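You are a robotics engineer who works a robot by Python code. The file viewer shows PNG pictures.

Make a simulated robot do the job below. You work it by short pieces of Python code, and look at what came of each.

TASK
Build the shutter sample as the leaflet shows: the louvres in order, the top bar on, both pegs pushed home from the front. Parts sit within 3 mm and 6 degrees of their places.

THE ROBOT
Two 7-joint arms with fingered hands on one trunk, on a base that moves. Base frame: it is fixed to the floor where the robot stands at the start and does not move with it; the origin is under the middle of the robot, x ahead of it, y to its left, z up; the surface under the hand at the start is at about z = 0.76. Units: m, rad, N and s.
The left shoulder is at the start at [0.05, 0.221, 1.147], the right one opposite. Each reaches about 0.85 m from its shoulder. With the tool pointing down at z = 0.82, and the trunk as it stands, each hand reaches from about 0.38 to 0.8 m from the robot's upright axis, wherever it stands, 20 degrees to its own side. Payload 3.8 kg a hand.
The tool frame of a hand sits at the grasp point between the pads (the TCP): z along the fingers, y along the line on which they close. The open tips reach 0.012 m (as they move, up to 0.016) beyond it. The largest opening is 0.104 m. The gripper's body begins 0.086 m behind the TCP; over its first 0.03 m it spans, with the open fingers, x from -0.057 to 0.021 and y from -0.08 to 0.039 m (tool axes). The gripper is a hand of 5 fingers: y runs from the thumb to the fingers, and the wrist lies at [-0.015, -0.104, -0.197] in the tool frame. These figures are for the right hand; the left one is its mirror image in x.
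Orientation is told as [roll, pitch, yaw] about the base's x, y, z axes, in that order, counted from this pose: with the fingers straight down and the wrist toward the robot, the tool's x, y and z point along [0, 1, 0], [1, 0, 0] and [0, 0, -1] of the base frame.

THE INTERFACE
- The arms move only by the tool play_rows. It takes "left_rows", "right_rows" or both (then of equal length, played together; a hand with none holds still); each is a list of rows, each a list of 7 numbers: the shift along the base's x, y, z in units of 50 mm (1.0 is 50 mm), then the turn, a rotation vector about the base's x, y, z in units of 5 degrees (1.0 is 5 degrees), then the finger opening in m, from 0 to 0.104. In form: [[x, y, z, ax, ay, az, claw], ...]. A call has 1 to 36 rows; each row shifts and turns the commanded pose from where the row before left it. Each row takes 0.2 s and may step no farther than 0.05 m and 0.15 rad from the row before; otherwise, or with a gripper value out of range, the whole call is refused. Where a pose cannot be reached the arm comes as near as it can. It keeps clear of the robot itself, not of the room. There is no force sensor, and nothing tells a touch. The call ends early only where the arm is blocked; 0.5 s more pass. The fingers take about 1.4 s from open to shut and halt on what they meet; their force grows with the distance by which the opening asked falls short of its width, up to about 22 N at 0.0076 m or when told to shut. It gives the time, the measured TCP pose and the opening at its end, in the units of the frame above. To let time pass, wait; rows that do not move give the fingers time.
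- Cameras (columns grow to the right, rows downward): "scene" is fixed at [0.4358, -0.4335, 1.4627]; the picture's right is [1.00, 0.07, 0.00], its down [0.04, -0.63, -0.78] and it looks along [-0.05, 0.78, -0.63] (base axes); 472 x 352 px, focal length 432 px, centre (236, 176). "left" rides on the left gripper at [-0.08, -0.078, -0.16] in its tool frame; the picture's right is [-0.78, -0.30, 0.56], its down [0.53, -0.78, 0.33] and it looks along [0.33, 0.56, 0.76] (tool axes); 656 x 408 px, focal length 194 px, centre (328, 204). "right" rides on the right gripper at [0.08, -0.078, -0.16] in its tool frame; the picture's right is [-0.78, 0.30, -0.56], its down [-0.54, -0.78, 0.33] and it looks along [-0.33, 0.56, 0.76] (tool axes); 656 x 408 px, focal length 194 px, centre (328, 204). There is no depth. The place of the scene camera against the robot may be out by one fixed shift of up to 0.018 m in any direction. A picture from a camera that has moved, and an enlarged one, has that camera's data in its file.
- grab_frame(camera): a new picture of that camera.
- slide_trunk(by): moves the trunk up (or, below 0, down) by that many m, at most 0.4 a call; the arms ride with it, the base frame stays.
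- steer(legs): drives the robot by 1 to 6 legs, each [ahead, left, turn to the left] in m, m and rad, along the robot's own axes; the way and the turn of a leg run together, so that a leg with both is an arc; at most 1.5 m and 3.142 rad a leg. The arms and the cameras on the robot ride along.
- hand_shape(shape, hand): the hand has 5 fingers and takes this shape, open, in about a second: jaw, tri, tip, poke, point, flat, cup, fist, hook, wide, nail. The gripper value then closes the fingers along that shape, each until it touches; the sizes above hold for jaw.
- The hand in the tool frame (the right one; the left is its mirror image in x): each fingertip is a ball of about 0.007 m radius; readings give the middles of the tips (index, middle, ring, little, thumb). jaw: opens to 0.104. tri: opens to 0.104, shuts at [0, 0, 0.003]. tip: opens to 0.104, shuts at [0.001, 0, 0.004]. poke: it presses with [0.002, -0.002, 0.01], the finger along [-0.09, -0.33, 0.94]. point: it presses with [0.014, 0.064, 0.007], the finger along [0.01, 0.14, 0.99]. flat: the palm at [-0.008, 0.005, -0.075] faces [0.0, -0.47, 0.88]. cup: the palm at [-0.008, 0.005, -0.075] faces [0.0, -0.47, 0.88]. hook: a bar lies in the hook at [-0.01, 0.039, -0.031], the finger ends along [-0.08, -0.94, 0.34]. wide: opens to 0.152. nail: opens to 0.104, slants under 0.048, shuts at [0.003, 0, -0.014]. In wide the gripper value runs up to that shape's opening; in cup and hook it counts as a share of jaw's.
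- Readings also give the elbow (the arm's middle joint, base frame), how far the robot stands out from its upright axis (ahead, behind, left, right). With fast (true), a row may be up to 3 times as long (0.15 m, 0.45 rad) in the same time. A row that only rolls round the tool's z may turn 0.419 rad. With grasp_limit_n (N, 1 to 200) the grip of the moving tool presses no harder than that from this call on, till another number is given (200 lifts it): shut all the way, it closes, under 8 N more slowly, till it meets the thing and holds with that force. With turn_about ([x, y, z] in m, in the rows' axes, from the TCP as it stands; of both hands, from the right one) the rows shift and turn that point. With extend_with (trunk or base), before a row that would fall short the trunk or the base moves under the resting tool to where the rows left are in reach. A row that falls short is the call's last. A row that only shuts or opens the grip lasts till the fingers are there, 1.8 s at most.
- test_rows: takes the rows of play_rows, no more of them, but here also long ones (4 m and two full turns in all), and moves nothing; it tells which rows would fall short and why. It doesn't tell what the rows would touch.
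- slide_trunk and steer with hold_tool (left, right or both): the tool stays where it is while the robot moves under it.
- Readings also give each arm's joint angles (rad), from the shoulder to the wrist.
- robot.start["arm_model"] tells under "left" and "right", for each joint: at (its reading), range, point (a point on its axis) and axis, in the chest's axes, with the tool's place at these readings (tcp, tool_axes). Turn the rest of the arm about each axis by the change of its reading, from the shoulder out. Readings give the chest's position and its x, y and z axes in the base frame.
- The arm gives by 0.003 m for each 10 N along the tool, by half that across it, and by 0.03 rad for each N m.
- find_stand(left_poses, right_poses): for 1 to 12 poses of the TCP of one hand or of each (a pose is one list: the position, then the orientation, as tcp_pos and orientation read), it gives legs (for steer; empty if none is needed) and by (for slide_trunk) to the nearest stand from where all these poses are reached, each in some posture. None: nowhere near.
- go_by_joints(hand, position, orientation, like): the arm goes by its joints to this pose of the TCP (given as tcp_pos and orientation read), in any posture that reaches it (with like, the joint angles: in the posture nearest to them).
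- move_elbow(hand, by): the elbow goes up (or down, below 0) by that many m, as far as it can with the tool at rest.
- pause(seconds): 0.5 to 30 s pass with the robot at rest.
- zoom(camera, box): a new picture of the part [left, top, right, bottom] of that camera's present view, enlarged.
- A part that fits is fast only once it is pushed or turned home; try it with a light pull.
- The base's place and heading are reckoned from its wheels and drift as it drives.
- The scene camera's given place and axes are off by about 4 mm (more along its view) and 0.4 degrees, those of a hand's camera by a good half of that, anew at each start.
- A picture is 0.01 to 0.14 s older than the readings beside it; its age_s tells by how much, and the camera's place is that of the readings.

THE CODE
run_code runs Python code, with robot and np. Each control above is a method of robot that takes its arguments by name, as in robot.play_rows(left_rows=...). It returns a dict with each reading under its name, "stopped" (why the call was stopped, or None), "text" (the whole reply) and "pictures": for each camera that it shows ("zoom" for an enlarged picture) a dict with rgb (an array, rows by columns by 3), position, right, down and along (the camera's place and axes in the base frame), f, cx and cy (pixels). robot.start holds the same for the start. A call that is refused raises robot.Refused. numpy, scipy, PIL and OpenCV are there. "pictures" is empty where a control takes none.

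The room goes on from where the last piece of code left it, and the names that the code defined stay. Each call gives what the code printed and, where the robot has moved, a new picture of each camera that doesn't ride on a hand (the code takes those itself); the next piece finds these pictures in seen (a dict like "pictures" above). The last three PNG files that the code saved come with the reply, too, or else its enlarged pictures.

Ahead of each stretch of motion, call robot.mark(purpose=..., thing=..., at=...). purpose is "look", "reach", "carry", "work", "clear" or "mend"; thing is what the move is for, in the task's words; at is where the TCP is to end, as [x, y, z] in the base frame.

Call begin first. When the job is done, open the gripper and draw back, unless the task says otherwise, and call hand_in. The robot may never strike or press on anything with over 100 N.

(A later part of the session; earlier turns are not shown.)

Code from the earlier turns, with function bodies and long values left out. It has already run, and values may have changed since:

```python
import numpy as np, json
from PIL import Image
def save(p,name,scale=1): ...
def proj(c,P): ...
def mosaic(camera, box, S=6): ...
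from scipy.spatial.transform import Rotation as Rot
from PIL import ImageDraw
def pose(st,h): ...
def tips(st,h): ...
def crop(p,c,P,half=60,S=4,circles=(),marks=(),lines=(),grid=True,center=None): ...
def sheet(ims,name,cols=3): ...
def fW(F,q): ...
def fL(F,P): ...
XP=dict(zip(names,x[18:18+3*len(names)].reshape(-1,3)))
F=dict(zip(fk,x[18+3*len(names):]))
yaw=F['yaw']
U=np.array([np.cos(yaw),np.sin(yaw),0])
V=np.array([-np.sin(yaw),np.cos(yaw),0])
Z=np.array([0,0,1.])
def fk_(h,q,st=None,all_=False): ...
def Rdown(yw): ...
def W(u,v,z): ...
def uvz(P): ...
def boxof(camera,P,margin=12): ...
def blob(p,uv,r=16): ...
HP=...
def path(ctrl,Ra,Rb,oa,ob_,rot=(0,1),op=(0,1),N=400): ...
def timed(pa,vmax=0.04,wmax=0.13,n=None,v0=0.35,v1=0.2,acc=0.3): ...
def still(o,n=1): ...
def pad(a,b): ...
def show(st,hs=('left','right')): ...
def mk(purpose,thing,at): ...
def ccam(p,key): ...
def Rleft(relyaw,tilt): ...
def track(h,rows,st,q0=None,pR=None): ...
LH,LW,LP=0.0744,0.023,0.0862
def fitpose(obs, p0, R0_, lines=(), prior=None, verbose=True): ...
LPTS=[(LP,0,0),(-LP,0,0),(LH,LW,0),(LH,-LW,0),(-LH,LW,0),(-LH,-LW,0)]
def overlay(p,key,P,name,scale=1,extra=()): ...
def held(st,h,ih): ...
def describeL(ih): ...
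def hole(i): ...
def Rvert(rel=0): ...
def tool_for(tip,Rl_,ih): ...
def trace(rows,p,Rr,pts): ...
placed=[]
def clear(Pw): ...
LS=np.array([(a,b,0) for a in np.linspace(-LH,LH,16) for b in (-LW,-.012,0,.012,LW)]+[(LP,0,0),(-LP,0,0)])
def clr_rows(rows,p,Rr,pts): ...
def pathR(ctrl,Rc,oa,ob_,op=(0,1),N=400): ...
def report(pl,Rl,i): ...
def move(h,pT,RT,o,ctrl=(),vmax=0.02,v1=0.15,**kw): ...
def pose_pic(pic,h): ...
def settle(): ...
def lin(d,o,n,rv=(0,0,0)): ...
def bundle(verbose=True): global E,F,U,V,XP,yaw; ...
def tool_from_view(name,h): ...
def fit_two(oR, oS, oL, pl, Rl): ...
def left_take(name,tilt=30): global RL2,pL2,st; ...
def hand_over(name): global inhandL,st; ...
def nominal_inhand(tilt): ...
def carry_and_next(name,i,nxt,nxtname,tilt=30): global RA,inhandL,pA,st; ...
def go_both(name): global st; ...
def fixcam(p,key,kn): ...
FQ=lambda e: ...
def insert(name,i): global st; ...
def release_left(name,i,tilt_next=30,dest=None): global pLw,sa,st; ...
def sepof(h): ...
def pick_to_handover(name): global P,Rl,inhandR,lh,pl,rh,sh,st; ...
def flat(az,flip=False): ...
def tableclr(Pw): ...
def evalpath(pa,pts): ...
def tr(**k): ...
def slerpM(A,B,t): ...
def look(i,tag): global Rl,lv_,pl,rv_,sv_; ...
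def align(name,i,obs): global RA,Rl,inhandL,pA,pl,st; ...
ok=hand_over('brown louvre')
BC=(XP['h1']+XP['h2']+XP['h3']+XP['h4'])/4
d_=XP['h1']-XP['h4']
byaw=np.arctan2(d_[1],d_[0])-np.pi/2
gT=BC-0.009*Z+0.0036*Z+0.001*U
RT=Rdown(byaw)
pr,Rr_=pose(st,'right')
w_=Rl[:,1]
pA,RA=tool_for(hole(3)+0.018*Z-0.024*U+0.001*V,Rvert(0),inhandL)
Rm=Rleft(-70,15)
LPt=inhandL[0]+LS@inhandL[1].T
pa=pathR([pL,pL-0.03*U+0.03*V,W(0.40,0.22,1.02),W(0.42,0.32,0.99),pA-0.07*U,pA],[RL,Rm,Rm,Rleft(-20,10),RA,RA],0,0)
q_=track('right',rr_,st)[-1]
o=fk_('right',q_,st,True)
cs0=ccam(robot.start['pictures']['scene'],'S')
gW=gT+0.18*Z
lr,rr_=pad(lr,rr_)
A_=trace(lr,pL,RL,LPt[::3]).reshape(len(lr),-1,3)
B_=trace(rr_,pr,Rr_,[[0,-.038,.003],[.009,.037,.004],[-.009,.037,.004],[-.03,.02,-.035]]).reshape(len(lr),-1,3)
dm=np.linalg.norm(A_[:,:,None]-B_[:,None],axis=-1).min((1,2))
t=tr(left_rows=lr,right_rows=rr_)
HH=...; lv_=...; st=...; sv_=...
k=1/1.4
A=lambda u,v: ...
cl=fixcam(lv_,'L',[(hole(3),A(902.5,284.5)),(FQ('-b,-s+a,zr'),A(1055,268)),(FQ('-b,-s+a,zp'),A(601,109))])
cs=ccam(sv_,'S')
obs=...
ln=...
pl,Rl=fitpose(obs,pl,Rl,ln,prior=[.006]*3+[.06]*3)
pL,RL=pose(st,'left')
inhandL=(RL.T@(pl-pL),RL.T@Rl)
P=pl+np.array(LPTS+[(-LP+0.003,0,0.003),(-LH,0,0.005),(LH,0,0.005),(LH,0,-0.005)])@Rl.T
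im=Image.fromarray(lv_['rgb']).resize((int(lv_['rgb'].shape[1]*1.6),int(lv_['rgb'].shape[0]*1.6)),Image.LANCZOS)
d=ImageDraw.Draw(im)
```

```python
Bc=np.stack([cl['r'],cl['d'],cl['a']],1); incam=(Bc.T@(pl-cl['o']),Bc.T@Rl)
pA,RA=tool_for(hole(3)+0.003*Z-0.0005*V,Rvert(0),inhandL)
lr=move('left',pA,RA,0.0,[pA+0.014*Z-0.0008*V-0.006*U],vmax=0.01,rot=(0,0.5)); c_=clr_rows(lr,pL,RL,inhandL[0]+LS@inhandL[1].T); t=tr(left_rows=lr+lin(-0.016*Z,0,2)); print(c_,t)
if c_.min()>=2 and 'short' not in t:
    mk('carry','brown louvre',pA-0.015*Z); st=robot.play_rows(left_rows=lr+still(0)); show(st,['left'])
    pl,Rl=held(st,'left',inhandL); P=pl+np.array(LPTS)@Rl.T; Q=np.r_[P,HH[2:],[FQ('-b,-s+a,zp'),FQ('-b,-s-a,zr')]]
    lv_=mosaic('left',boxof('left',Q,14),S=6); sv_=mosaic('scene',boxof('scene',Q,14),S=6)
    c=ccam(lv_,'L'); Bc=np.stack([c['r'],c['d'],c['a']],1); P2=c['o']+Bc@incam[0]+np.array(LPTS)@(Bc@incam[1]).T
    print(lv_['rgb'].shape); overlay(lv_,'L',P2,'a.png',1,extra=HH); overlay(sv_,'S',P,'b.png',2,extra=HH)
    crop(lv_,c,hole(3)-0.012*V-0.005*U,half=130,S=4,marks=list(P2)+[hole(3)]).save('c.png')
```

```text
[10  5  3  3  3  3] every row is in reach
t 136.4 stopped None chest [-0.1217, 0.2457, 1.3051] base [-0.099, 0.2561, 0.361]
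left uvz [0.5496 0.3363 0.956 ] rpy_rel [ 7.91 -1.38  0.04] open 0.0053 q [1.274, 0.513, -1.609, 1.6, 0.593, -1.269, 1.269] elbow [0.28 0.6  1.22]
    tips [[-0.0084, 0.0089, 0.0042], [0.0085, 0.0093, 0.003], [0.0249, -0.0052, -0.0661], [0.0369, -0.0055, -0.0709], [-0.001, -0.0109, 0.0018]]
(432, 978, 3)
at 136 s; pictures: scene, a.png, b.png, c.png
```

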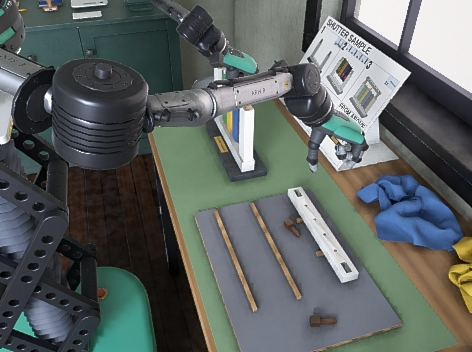

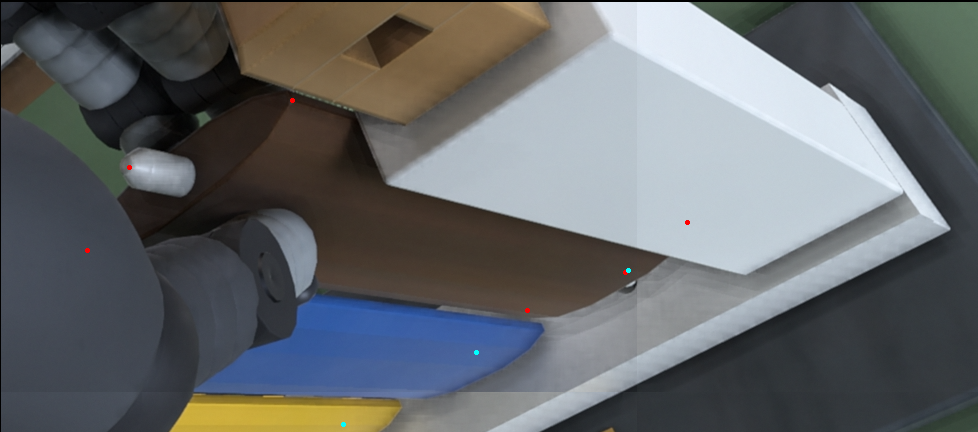

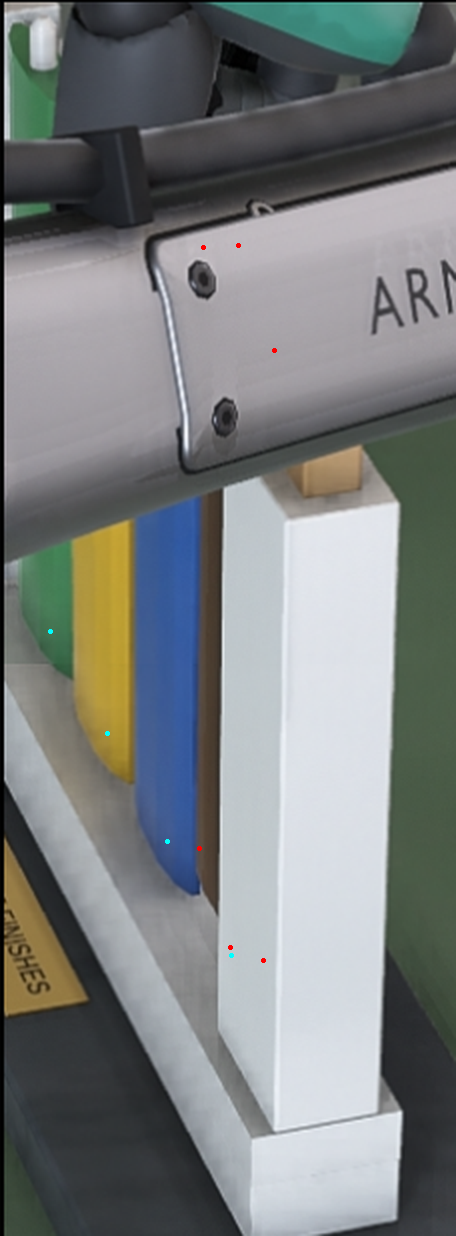

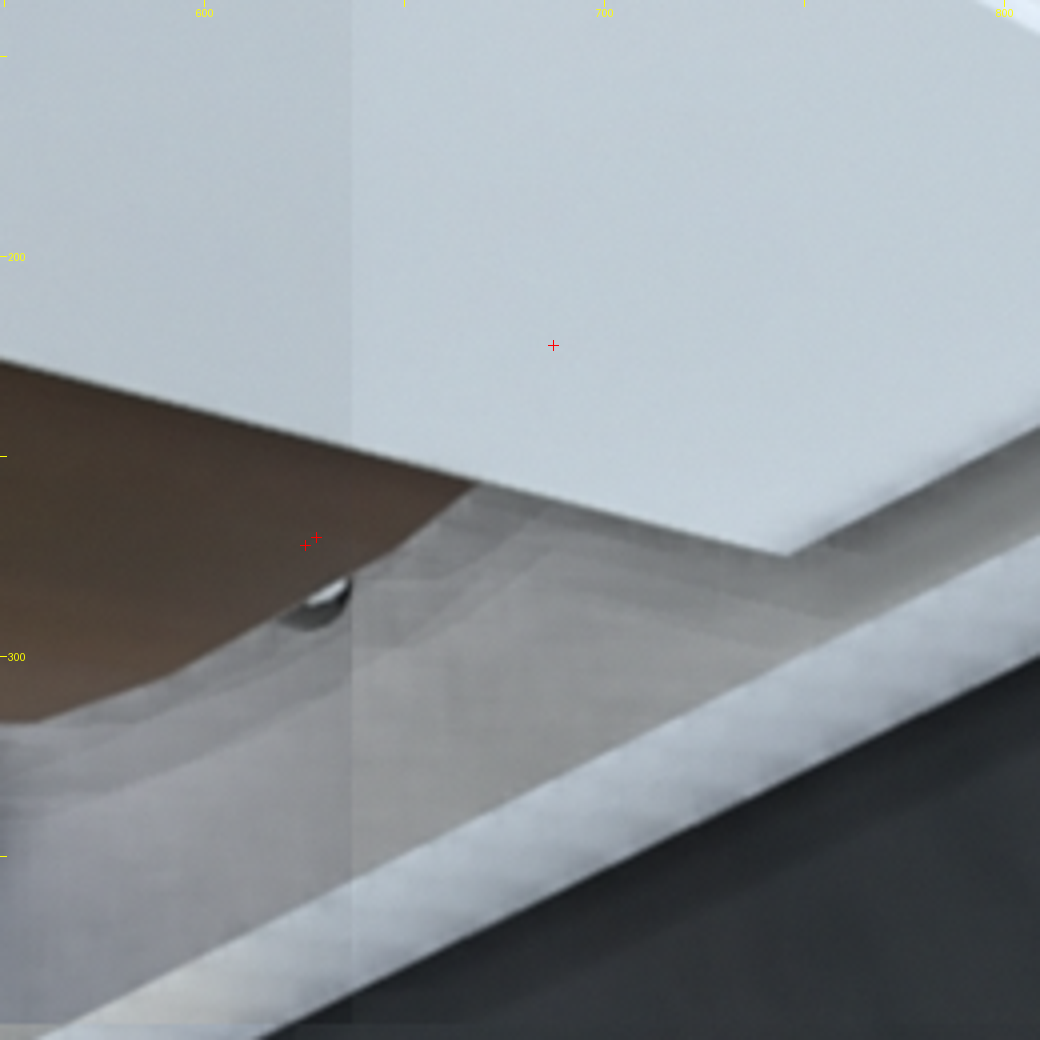

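```python
cl=fixcam(lv_,'L',[(hole(3),(626,282)),(FQ('-b,-s+a,zr'),(745.5,274.5)),(FQ('-b,-s+a,zp'),(386,184)),(FQ('-b,-s-a,zr'),(903,193)),(FQ('-t,-s+k,zp'),(405,124))])
Bc=np.stack([cl['r'],cl['d'],cl['a']],1); pl,Rl=cl['o']+Bc@incam[0],Bc@incam[1]; report(pl,Rl,3)
print(proj(cl,pl+np.array([(-LP+0.003,0,0.003),(-LP,0,0),(LP,0,0),(-LH,0,0.005)])@Rl.T),proj(cl,hole(3)))
```

```text
cam L [ 0.0018 -0.002   0.0013  0.0015 -0.001   0.0012] [-1.3 -0.7  0.1  0.2 -0.5 -1.5  0.4  0.3  1.   1.5]
tip-hole mm [ 1.3 -1.9  1.9] top-hole [  1.1  -1.5 174.3] turn deg [-0.13 -0.05  0.12]
[[626.1762 282.6506]
 [625.3765 272.4791]
 [129.2271 167.9195]
 [614.7776 287.3499]] [624.691  281.2823]
at 136 s; pictures: none, as the robot has not moved
```

```python
p,_=pose(st,'left'); mk('work','brown louvre (pin into its hole)',p-0.015*Z)
st=robot.play_rows(left_rows=lin(0.0016*V-0.0003*U-0.0005*Z,0,1)+lin(-0.0146*Z,0,4)+still(0)); show(st,['left'])
pl,Rl=hole(3)+LH*Z,Rvert(0); P=pl+np.array(LPTS)@Rl.T
lv_=mosaic('left',boxof('left',Q,14),S=6); sv_=mosaic('scene',boxof('scene',Q,14),S=6)
overlay(lv_,'L',P,'a.png',1.4,extra=HH); overlay(sv_,'S',P,'b.png',2,extra=HH)
```

```text
t 137.7 stopped None chest [-0.1218, 0.2456, 1.3051] base [-0.099, 0.2561, 0.361]
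left uvz [0.5508 0.3404 0.9416] rpy_rel [ 7.91 -1.38  0.04] open 0.0053 q [1.248, 0.51, -1.616, 1.576, 0.569, -1.241, 1.274] elbow [0.28 0.6  1.21]
    tips [[-0.0084, 0.0089, 0.0042], [0.0085, 0.0093, 0.003], [0.0249, -0.0052, -0.0661], [0.0369, -0.0055, -0.0709], [-0.001, -0.0109, 0.0018]]
at 138 s; pictures: scene, a.png, b.png
```

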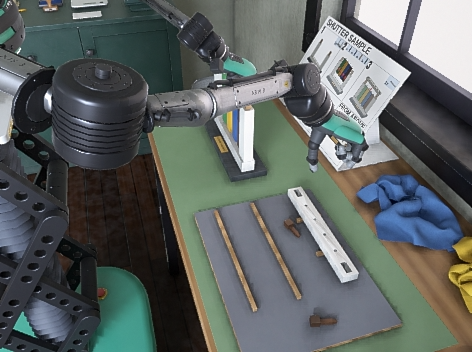

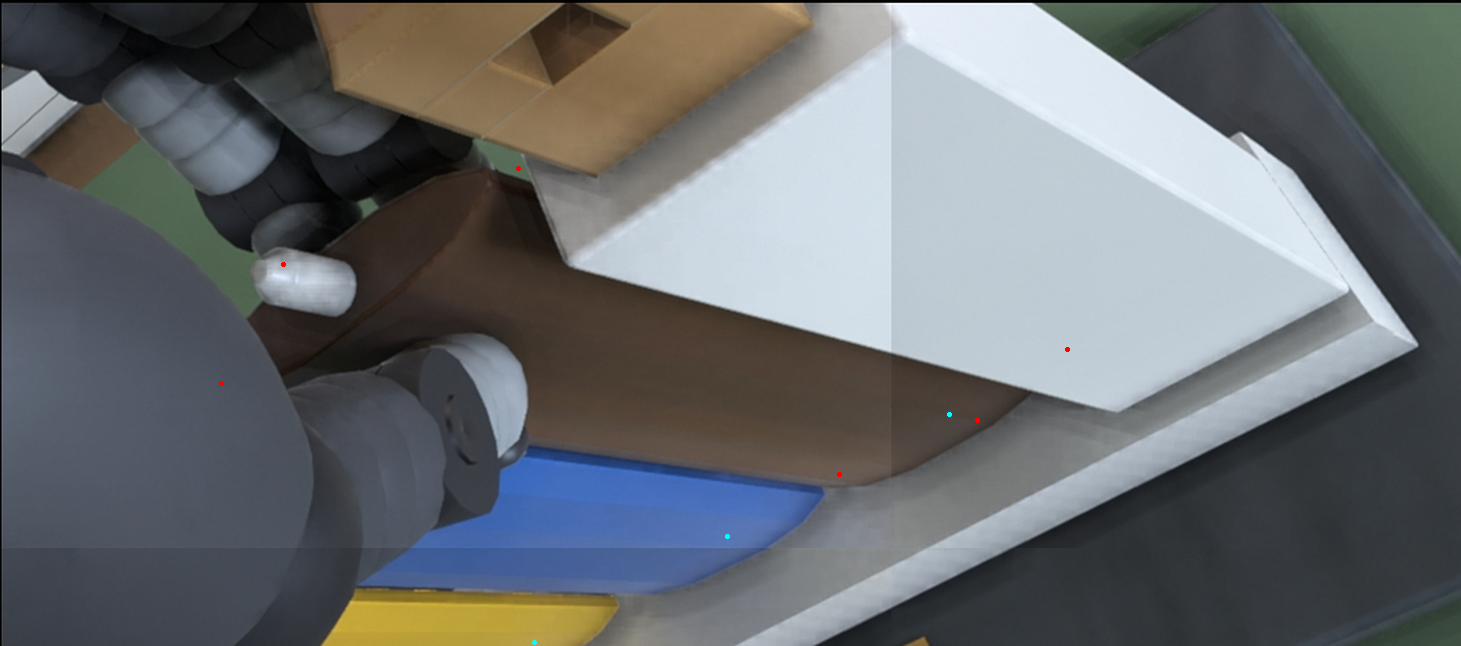

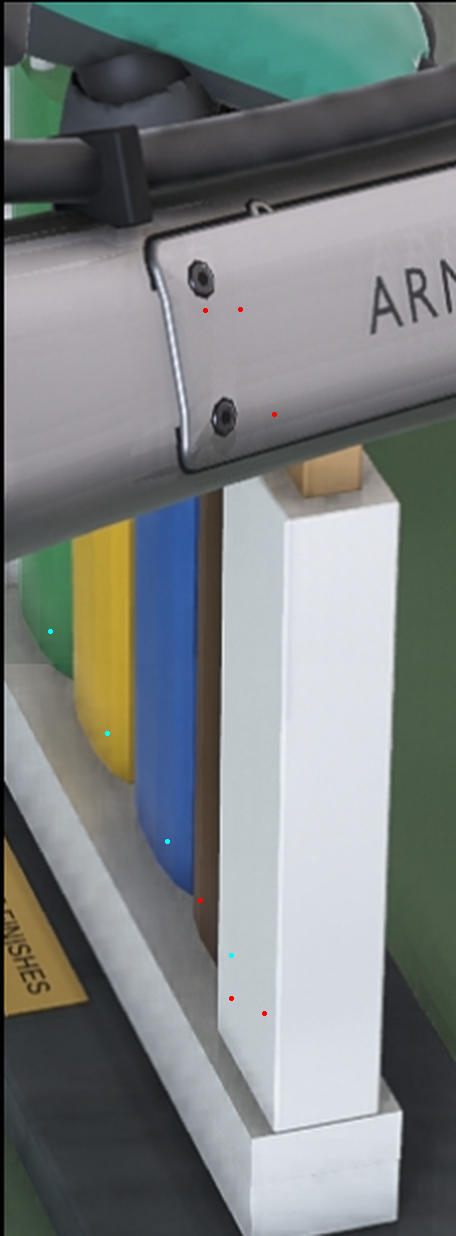

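```python
placed.append(3)
p,Rr=pose(st,'left'); park=W(0.40,0.66,1.08)
lrows=still(0.035)+timed(pathR([p,p+0.11*Z,p+0.15*Z-0.03*U+0.03*V,W(0.42,0.55,1.08),park],[Rr,Rr,Rr,Rdown(yaw),Rdown(yaw)],0.035,0.04),v0=0.3)
c_=clr_rows(lrows,p,Rr,[[-.009,.03,.011],[.009,.03,.011],[0,-.03,.011],[.04,.02,-.03],[-.12,-.09,-.17]]); t=tr(left_rows=lrows); print(c_,t)
if 'short' not in t:
    mk('clear','brown louvre',park)
    st=robot.play_rows(left_rows=lrows); print([l for l in st['text'].split('\n') if 'reach' in l])
    mk('reach','top bar',gT)
    st=robot.slide_trunk(by=-0.15); show(st); print(st['chest axes'])
    SHL=fk_('left',st['left_joint angles'],st,True)[2][1]
    Q=np.array([hole(0)+0.07*V,hole(3)-0.07*V,hole(0)+0.2*Z+0.07*V,hole(3)+0.2*Z-0.07*V])
    sa=mosaic('scene',boxof('scene',Q,10),S=6); save(sa,'sa.png',1.3); la=mosaic('left',boxof('left',Q,10),S=4); save(la,'la.png')
    Q=np.array([XP[k] for k in ['bRN','bRF','bLN','bLF']]); ra=mosaic('right',boxof('right',Q,15),S=3); overlay(ra,'R',np.r_[Q,[XP['h%d'%i] for i in (1,2,3,4)]],'ra.png',extra=tips(st,'right')[[0,1,4]]); print(la['rgb'].shape,ra['rgb'].shape)
```

```text
[ 21  23  24  29  54  73  89  84  85  95 107 127 149 165] every row is in reach
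[]
t 144.7 stopped None chest [-0.0881, 0.2573, 1.1535] base [-0.099, 0.2561, 0.361]
left uvz [0.3982 0.6593 0.9323] rpy_rel [-0.06 -0.23 -0.13] open 0.0384 q [0.901, 2.049, -0.997, 2.334, 1.319, -0.637, 0.628] elbow [-0.    0.76  1.24]
    tips [[-0.0095, 0.0268, 0.004], [0.0092, 0.026, 0.0034], [0.0251, -0.0075, -0.0553], [0.0362, -0.0082, -0.0625], [0.0003, -0.0273, 0.0028]]
right uvz [0.6299 0.0159 0.8205] rpy_rel [0.23 0.   0.27] open 0.0569 q [0.932, 0.726, -0.813, 1.487, 0.684, -1.108, 0.546] elbow [ 0.23 -0.13  1.  ]
    tips [[0.0093, 0.0351, 0.0042], [-0.0091, 0.0363, 0.0044], [-0.0245, -0.0071, -0.0548], [-0.0359, -0.0093, -0.0621], [-0.0001, -0.0368, 0.0032]]
[[0.9267, 0.3491, -0.1394], [-0.3526, 0.9358, -0.0001], [0.1304, 0.0492, 0.9902]]
(624, 1344, 3) (543, 780, 3)
at 145 s; pictures: scene, sa.png, la.png, ra.png
```

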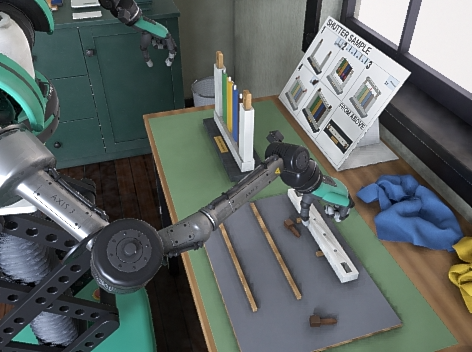

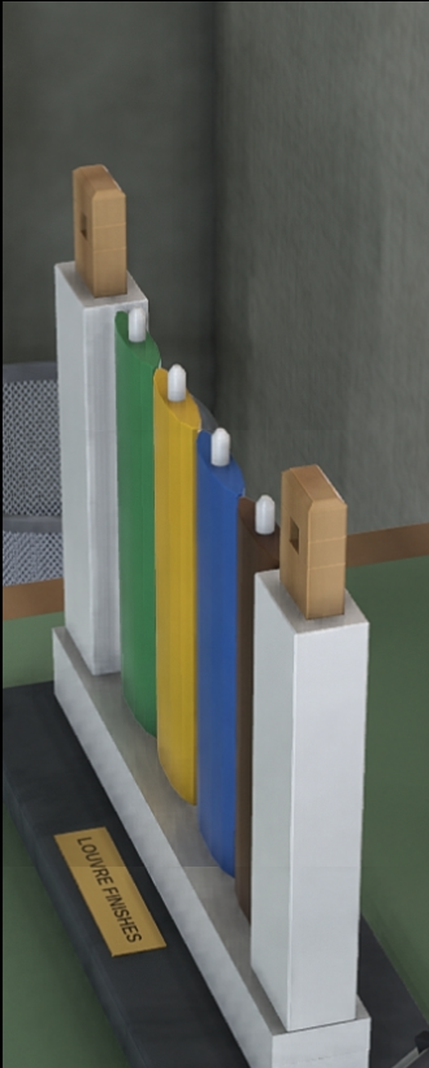

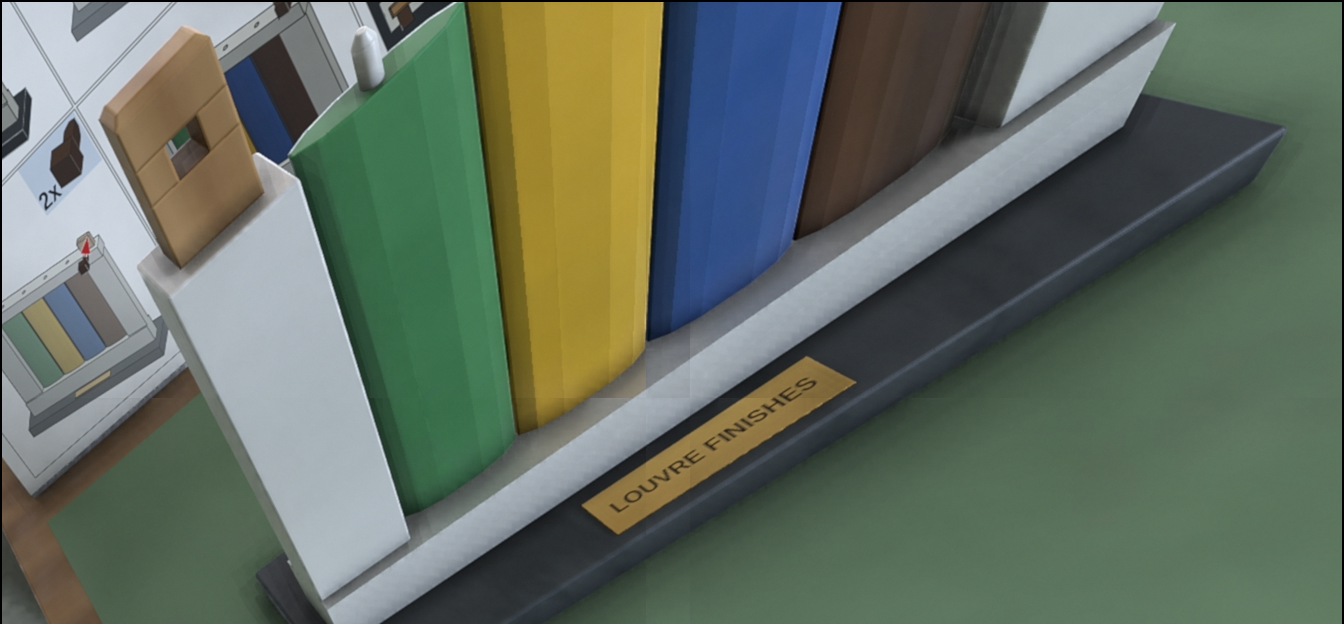

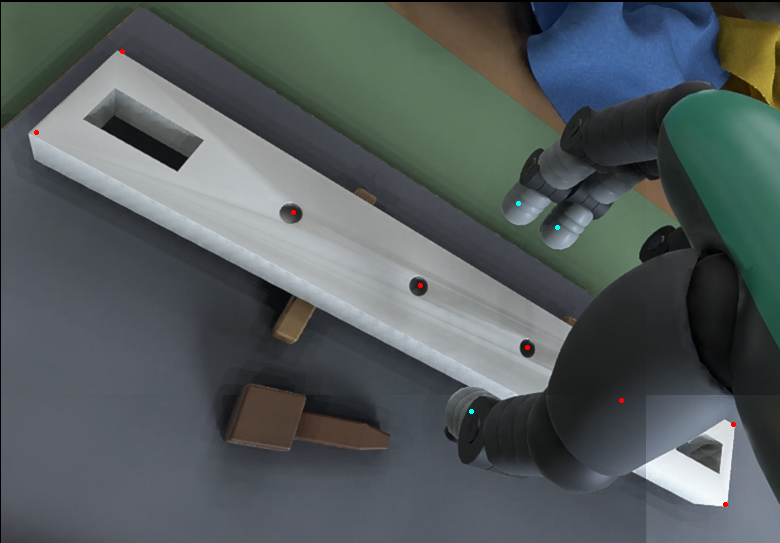

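```python
cs=ccam(sa,'S')
ims=[crop(sa,cs,hole(i)+0.156*Z,half=30,S=6,marks=[hole(i)+(2*LH+0.0118)*Z,hole(i)+2*LH*Z+LW*V,hole(i)+2*LH*Z-LW*V,hole(i)+2*LH*Z]) for i in range(4)]
sheet(ims,'c.png',cols=4)
pp,RP=pose_pic(ra,'right'); print(uvz(pp),uvz(gT))
pr=(pp+pose(st,'right')[0])/2
mk('reach','top bar',gT)
rows=timed(path([pr,gT+0.01*Z,gT],RP,RT,0.056,0.052),vmax=0.015,v1=0.2)+still(0.0)
st=robot.play_rows(right_rows=rows,grasp_limit_n=16); show(st,['right']); print(sepof('right'))
Q=np.array([XP[k] for k in ['bRN','bRF','bLN','bLF']]); ra=mosaic('right',boxof('right',Q,15),S=4); overlay(ra,'R',np.r_[Q,[XP['h%d'%i] for i in (1,2,3,4)]],'ra.png',extra=tips(st,'right')[[0,1,4]])
```

```text
[0.6295 0.0158 0.8195] [0.6298 0.0152 0.7885]
t 147.4 stopped None chest [-0.0884, 0.2563, 1.1526] base [-0.099, 0.2561, 0.361]
right uvz [0.6297 0.0156 0.7861] rpy_rel [0.17 0.   0.22] open 0.0259 q [0.895, 0.7, -0.829, 1.429, 0.651, -1.037, 0.545] elbow [ 0.22 -0.12  0.99]
    tips [[0.009, 0.0178, 0.0037], [-0.0084, 0.0193, 0.0035], [-0.0254, -0.0062, -0.0596], [-0.0355, -0.0079, -0.0655], [0.0003, -0.0249, 0.0037]]
0.04345
at 147 s; pictures: scene, c.png, ra.png
```

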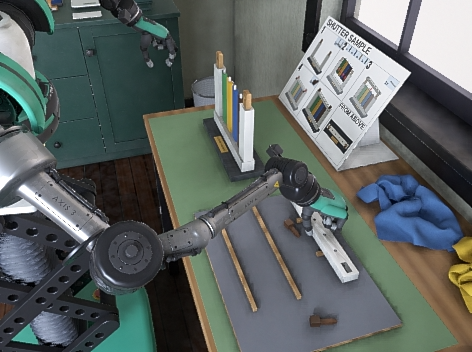

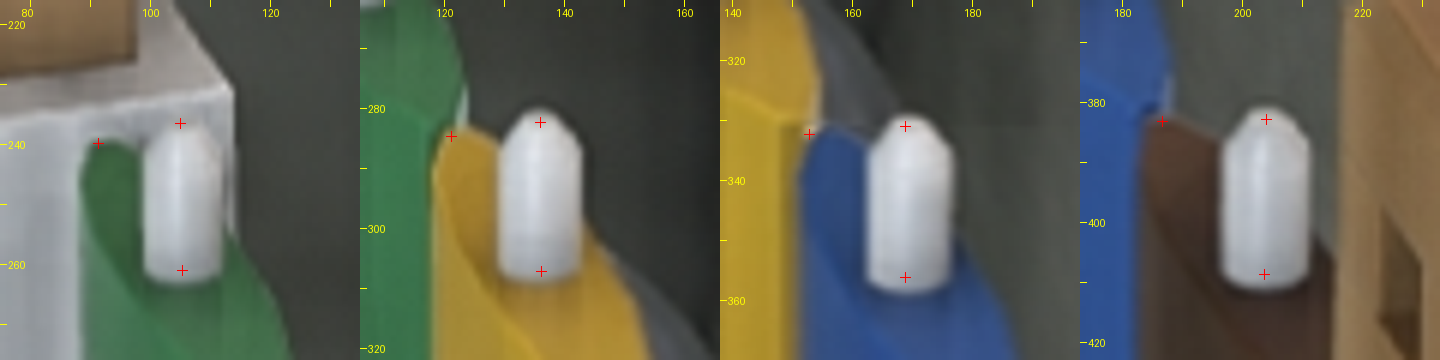

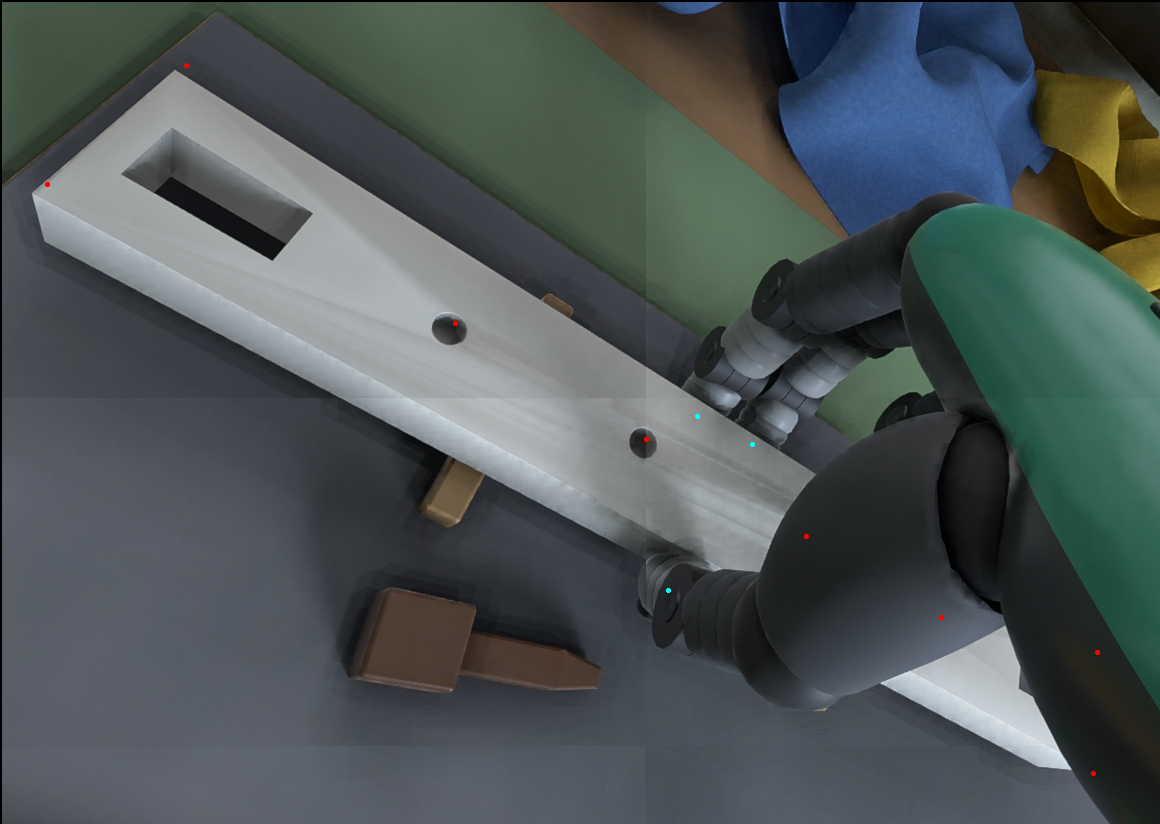

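```python
BL,BW,BT=F['l'],0.0169,0.009; MS=F['s']; MA,MB=0.0134,0.0064
cr=ccam(ra,'R')
obs=[(cr,(BL,BW,-BT),(175,70),2),(cr,(BL,-BW,-BT),(33,194),2),(cr,(BL,-BW,BT),(44,241),3),(cr,(1.5*F['p'],0,-BT),(449.5,329),1.5),(cr,(.5*F['p'],0,-BT),(643,443.5),1.5),
(cr,(MS+MA,MB,-BT),(173,128),2),(cr,(MS+MA,-MB,-BT),(121,174),2),(cr,(MS-MA,MB,-BT),(313,213),2),(cr,(MS-MA,-MB,-BT),(273,261),2),(cr,(-BL,-BW,BT),(1039,767),3)]
pb,Rb=fitpose(obs,BC-BT*Z,RT); pp,RP=pose_pic(ra,'right'); ihB=(RP.T@(pb-pp),RP.T@Rb); print(uvz(pb),ihB[0],np.degrees(Rot.from_matrix(ihB[1]).as_euler('xyz')))
BS=np.array([(a,b,c) for a in np.linspace(-BL,BL,24) for b in(-BW,0,BW) for c in(-BT,BT)])
def bar_tool(zbottom,du=0,dv=0):
    c=fW(F,[du,dv,zbottom+BT]); Rt=Rdown(yaw)@ihB[1].T; return c-Rt@ihB[0],Rt
ZT=F['zt']+0.004
pB,RB=bar_tool(ZT+0.012)
p,Rr=pose(st,'right')
rows=timed(path([p,p+0.16*Z,W(0.62,0.12,1.06),pB+0.04*Z+0.02*U,pB],Rr,RB,0,0),vmax=0.035,v0=0.2,v1=0.15)
c_=clr_rows(rows,p,Rr,ihB[0]+BS@ihB[1].T); t=tr(right_rows=rows+lin(-0.055*Z,0,3)); print(c_,t,track('right',rows,st)[-1].round(2))
```

```text
res [ 0.4  0.6  0.  -0.3  0.5  0.1  0.2  0.   0.3 -0.1 -0.7 -0.3 -0.2 -0.   0.   0.1 -0.4  0.  -0.3  0. ] sd [0.0003 0.0002 0.0005 0.0072 0.0189 0.0029]
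[0.628  0.0154 0.7845] [-0.0009 -0.0036 -0.0001] [ 0.0838 -0.2514 -0.451 ]
[106 106 110 108  93  73  51  39  34  30  29  30  31  32  32  27  19  12] every row is in reach [ 1.46 -0.16 -1.05  1.28  0.51 -1.74  1.07]
at 147 s; pictures: scene
```

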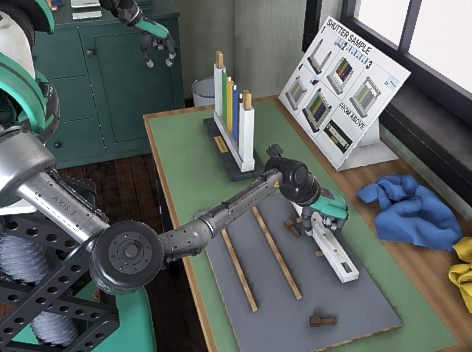

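```python
mk('carry','top bar',pB-0.053*Z)
st=robot.play_rows(right_rows=lin(0.006*Z,0,1)+lin(0.012*Z,0,1)); print(sepof('right'),st['right_fingertips'])
if sepof('right')>0.0415:
    p=p+0.018*Z
    rows=timed(path([p,p+0.15*Z,W(0.62,0.12,1.06),pB+0.04*Z+0.02*U,pB],Rr,RB,0,0),vmax=0.035,v0=0.3,v1=0.15)
    st=robot.play_rows(right_rows=rows); show(st); print(uvz(pB),sepof('right'),[l for l in st['text'].split('\n') if 'reach' in l])
    BP=[(a,b,c) for a in(BL,-BL) for b in(BW,-BW) for c in(-BT,BT)]+[((1.5-i)*F['p'],0,-BT) for i in range(4)]+[(s_*MS+a,b,-BT) for s_ in(1,-1) for a in(MA,-MA) for b in(MB,-MB)]
    FP_=np.array([FQ(e) for e in ['-b,s+a,zp','-b,s-a,zp','b,s-a,zp','-b,-s+a,zp','-b,-s-a,zp','b,-s-a,zp','-t,s+k,zp','-t,s-k,zp','-t,s+hw,zh1','-t,s-hw,zh0']]+[hole(i)+(2*LH+0.0118)*Z for i in range(4)])
    def lookbar():
        global pb,Rb,rv_,lv_,sv_
        pb,Rb=held(st,'right',ihB); P=pb+np.array(BP)@Rb.T; Q=np.r_[P,FP_]
        rv_=mosaic('right',boxof('right',Q,10),S=4); lv_=mosaic('left',boxof('left',Q,10),S=4); sv_=mosaic('scene',boxof('scene',Q,8),S=6)
        overlay(rv_,'R',P,'a.png',1,extra=FP_); overlay(lv_,'L',P,'b.png',1,extra=FP_); overlay(sv_,'S',P,'c.png',2,extra=FP_); print(rv_['rgb'].shape,lv_['rgb'].shape)
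    lookbar()
```

```text
0.044 [[0.0093, 0.0189, 0.0035], [-0.0084, 0.0193, 0.0035], [-0.0252, -0.0061, -0.0639], [-0.0353, -0.0076, -0.0699], [0.0003, -0.0249, 0.0037]]
t 152.4 stopped None chest [-0.0883, 0.2564, 1.1521] base [-0.099, 0.2561, 0.361]
left uvz [0.4003 0.6595 0.931 ] rpy_rel [-0.06 -0.11 -0.13] open 0.0384 q [0.901, 2.049, -0.998, 2.334, 1.318, -0.637, 0.628] elbow [-0.    0.76  1.24]
    tips [[-0.0095, 0.0268, 0.004], [0.0092, 0.026, 0.0034], [0.0251, -0.0075, -0.0553], [0.0362, -0.0082, -0.0625], [0.0003, -0.0273, 0.0028]]
right uvz [0.5516 0.4083 1.021 ] rpy_rel [ 0.06 -0.17 -0.59] open 0.0258 q [1.641, -0.082, -1.274, 1.285, 0.787, -1.639, 1.216] elbow [0.34 0.09 1.13]
    tips [[0.0093, 0.0189, 0.0035], [-0.0084, 0.0193, 0.0035], [-0.0254, -0.0046, -0.0667], [-0.0371, -0.0064, -0.0704], [0.0003, -0.0249, 0.0037]]
[0.5523 0.4089 1.0207] 0.044 []
(776, 1136, 3) (332, 1412, 3)
at 152 s; pictures: scene, a.png, b.png, c.png
```

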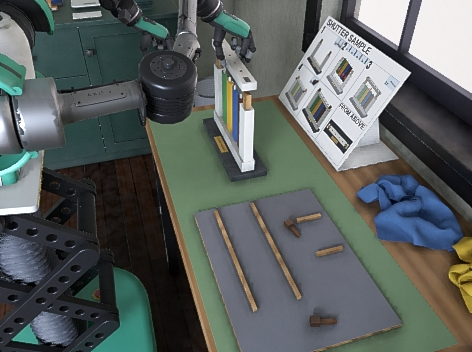

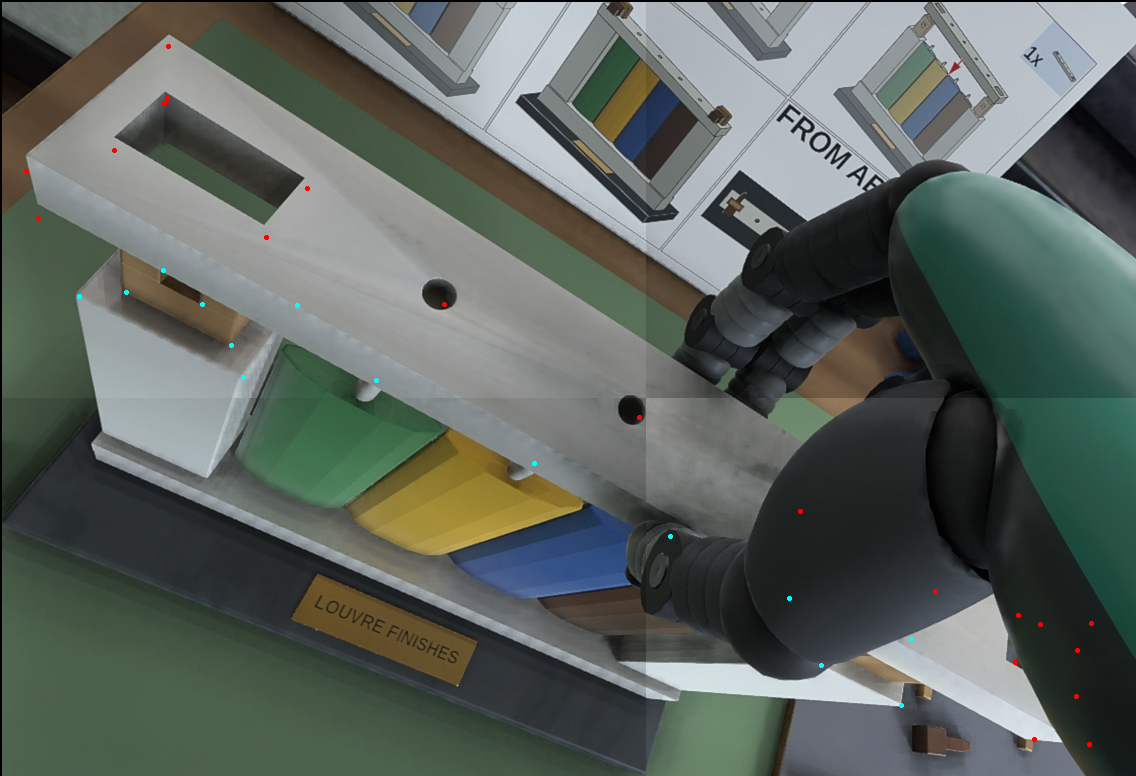

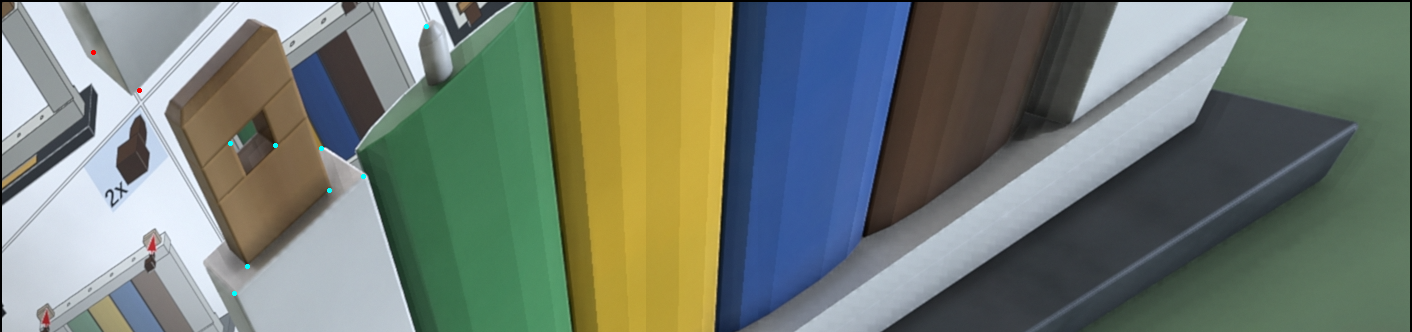

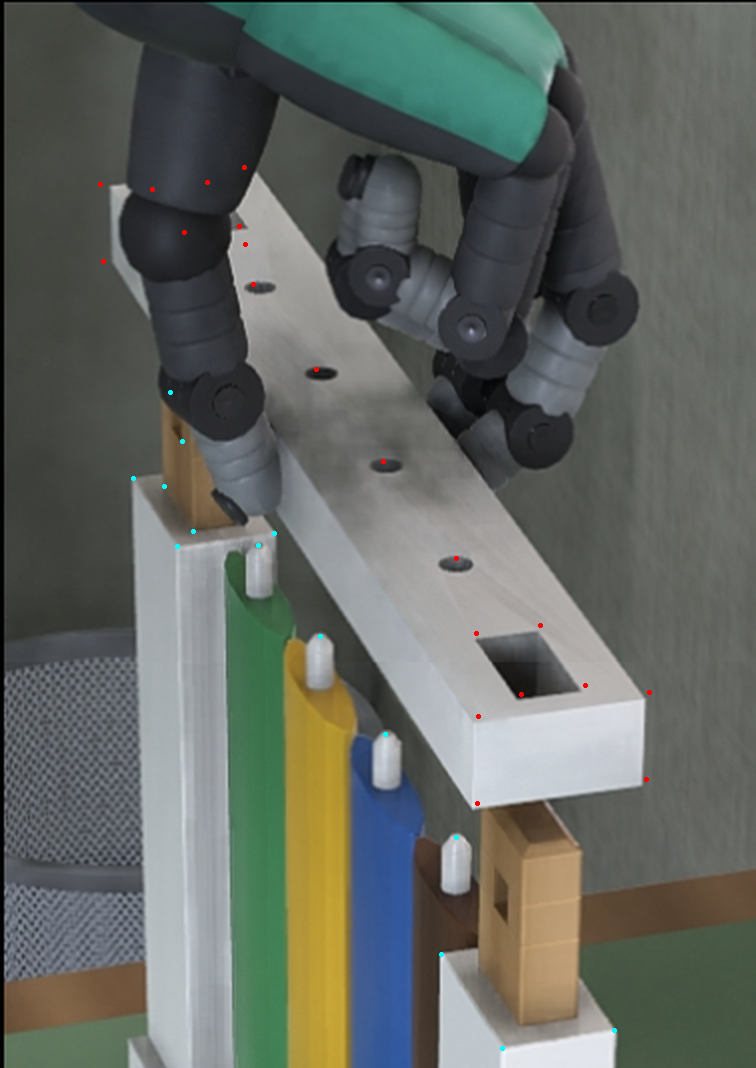

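```python
cr=fixcam(rv_,'R',[(FQ('-b,s+a,zp'),(77,294)),(FQ('-b,s-a,zr'),(207,477)),(FQ('-c,l,zr'),(92,442)),(FQ('-b,-s-a,zp'),(901,706)),(FQ('-t,s+k,zp'),(123,291)),(FQ('-b,-s+a,zr'),(617,661)),(FQ('-c,-l,zb'),(678,701))])
cl=fixcam(lv_,'L',[(FQ('-t,s+k,zp'),(248,266)),(FQ('-t,s-k,zp'),(330,192)),(FQ('b,s+a,zp'),(205,263)),(FQ('-b,-s+a,zr'),(1071,123)),(FQ('-c,-l,zr'),(1247,19))]); cs=ccam(sv_,'S')
pp_=F['p']
oR=[(cr,q,uv,2) for q,uv in [((BL,BW,-BT),(169,35)),((BL,-BW,-BT),(26,157)),((BL,-BW,BT),(38,203)),((1.5*pp_,0,-BT),(439.5,294.5)),((.5*pp_,0,-BT),(632,410)),((MS+MA,MB,-BT),(165,92)),((MS+MA,-MB,-BT),(114,138)),((MS-MA,MB,-BT),(304,179)),((MS-MA,-MB,-BT),(264,225))]]
oS=[(cs,q,(u/2,v/2),1) for q,(u,v) in [((1.5*pp_,0,-BT),(260,287)),((.5*pp_,0,-BT),(320.5,373)),((-.5*pp_,0,-BT),(386,465)),((-1.5*pp_,0,-BT),(456,564)),((BL,-BW,-BT),(110,186)),((-BL,-BW,-BT),(473,721)),((-BL,-BW,BT),(473,807)),((-BL,BW,-BT),(645,698)),((-BL,BW,BT),(643,786)),((-MS+MA,-MB,-BT),(475,639)),((-MS+MA,MB,-BT),(538,631)),((-MS-MA,MB,-BT),(581,690))]]
oL=[(cl,(BL,-BW,BT),(133,95),4),(cl,(BL,BW,BT),(88,57),4)]
pb,Rb=fitpose(oR+oS+oL,pb,Rb)
def barrep():
    for s_,n in((1,'left'),(-1,'right')): print(n,'mortise bottom vs tenon axis (u,v mm), z',(fL(F,pb+Rb@[s_*MS,0,BT])-[0,s_*F['s'],0])*[1000,1000,1])
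    print('turn',np.degrees(uvz(Rot.from_matrix(Rb@Rdown(yaw).T).as_rotvec())))
barrep()
```

```text
cam R [ 0.0008  0.0012  0.0026 -0.0004 -0.0063  0.0053] [ -1.3  -0.    2.8   1.1   4.    2.5   7.6  -0.5  -0.2  -0.8   5.7   0.2 -23.1  -2.4]
cam L [ 0.0002 -0.0006  0.0003 -0.0001 -0.0022 -0.0002] [ 0.3  1.5  1.3 -0.8 -1.2 -1.  -1.   1.3  0.4 -1. ]
res [-0.3 -0.2 -0.9 -0.4 -0.1  1.   1.4 -0.3  2.7 -0.  -0.7 -0.6 -0.9 -0.5  0.6 -1.  -0.1 -0.1  0.1  0.7  0.3  0.5  0.1  0.3 -0.1 -0.2  0.3  0.6  0.2  0.2 -0.3
  0.8 -0.   0.1 -0.5 -0.5 -0.3 -0.2 -0.1 -0.3  0.2  0.4  1.1  0.5  1.3  0.3] sd [0.0001 0.0001 0.0002 0.0032 0.0073 0.0008]
left mortise bottom vs tenon axis (u,v mm), z [ 1.8343 -0.2109  1.0104]
right mortise bottom vs tenon axis (u,v mm), z [-1.4755 -0.1863  1.0112]
turn [-0.1991 -0.066  -0.8005]
at 152 s; pictures: none, as the robot has not moved
```

```python
cr=fixcam(rv_,'R',[(FQ('-b,s+a,zp'),(77,294)),(FQ('-b,s-a,zr'),(207,477)),(FQ('-c,l,zr'),(92,442)),(FQ('-b,-s-a,zp'),(901,706)),(FQ('-t,s+k,zp'),(123,291)),(FQ('-b,-s+a,zr'),(617,661))])
oR=[(cr,)+o[1:] for o in oR]
pb,Rb=fitpose(oR+oS+oL,pb,Rb); barrep()
print('tenon top check',proj(cs,FQ('0,-s,zt+0.003'))*2,proj(cl,FQ('-t+0.0015,s+k-0.0015,zt+0.003')))
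pR,RR=pose(st,'right'); ihB=(RR.T@(pb-pR),RR.T@Rb); print(ihB[0],np.degrees(Rot.from_matrix(ihB[1]).as_euler('xyz')))
```

```text
cam R [ 0.0003  0.0002  0.0006 -0.0005 -0.0001 -0.001 ] [-0.4  0.1 -0.7 -0.1  0.6  0.8 -0.  -0.1  0.5 -0.4  0.1 -0.1]
res [ 0.2  0.3  0.1 -0.4  0.1  0.5  0.3  0.1  0.3  0.4 -0.2 -0.3 -0.3 -0.3  0.4 -0.5 -0.2  0.2 -0.1 -0.1  0.2 -0.1  0.  -0.1 -0.1 -0.4  0.1 -0.3  0.4  0.3 -0.1
  0.8  0.1  0.1 -0.4 -0.6 -0.2 -0.2 -0.  -0.4  0.3  0.4  0.4  0.9  0.6  0.7] sd [0.0001 0.0001 0.0002 0.0032 0.0074 0.0008]
left mortise bottom vs tenon axis (u,v mm), z [1.9242 0.4799 1.0106]
right mortise bottom vs tenon axis (u,v mm), z [-1.1929  0.5006  1.0109]
turn [-0.0716 -0.1341 -0.754 ]
tenon top check [531.4145 807.8592] [178.4224 106.3963]
[ 0.0002 -0.0025  0.0012] [ 0.0371 -0.1285  0.1672]
at 152 s; pictures: none, as the robot has not moved
```

```python
pB,RB=bar_tool(1.0005)
rows=timed(path([pR,pB+0.006*Z,pB],RR,RB,0,0,rot=(0,0.6)),vmax=0.006,v1=0.3)+still(0)
mk('carry','top bar',pB-0.042*Z)
st=robot.play_rows(right_rows=rows); show(st,['right'])
def scenebar():
    global sv_,cs
    pb_=fW(F,[0,0,pose(st,'right')[0][2]-0.0012]); P=pb_+np.array(BP)@Rdown(yaw).T
    sv_=mosaic('scene',boxof('scene',np.r_[P,FP_],8),S=6); cs=ccam(sv_,'S'); overlay(sv_,'S',P,'c.png',2.4,extra=FP_)
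    hs=[blob(sv_,proj(cs,pb_+[0,0,BT]+(1.5-i)*F['p']*V),11) for i in range(4)]; print(hs); return pb_,P,hs
pb_,P,hs=scenebar()
rv_=mosaic('right',boxof('right',np.r_[P,FP_],10),S=4); overlay(rv_,'R',P,'a.png',1,extra=FP_)
lv_=mosaic('left',boxof('left',np.r_[P[:4],FP_[:3]],10),S=5); overlay(lv_,'L',P,'b.png',1,extra=FP_)
```

```text
t 153.5 stopped None chest [-0.0876, 0.2563, 1.1515] base [-0.099, 0.2561, 0.361]
right uvz [0.5531 0.4084 1.0113] rpy_rel [ 0.06  0.   -0.13] open 0.0258 q [1.714, -0.052, -1.386, 1.295, 0.899, -1.566, 1.269] elbow [0.34 0.09 1.15]
    tips [[0.0093, 0.0189, 0.0035], [-0.0084, 0.0193, 0.0035], [-0.0254, -0.0046, -0.0667], [-0.0371, -0.0064, -0.0704], [0.0003, -0.0249, 0.0037]]
[(np.float64(130.0820895522388), np.float64(140.52985074626866)), (np.float64(161.59638554216866), np.float64(184.00602409638554)), (np.float64(195.21428571428572), np.float64(230.64285714285714)), (np.float64(231.4784946236559), np.float64(280.56451612903226))]
at 154 s; pictures: scene, c.png, a.png, b.png
```

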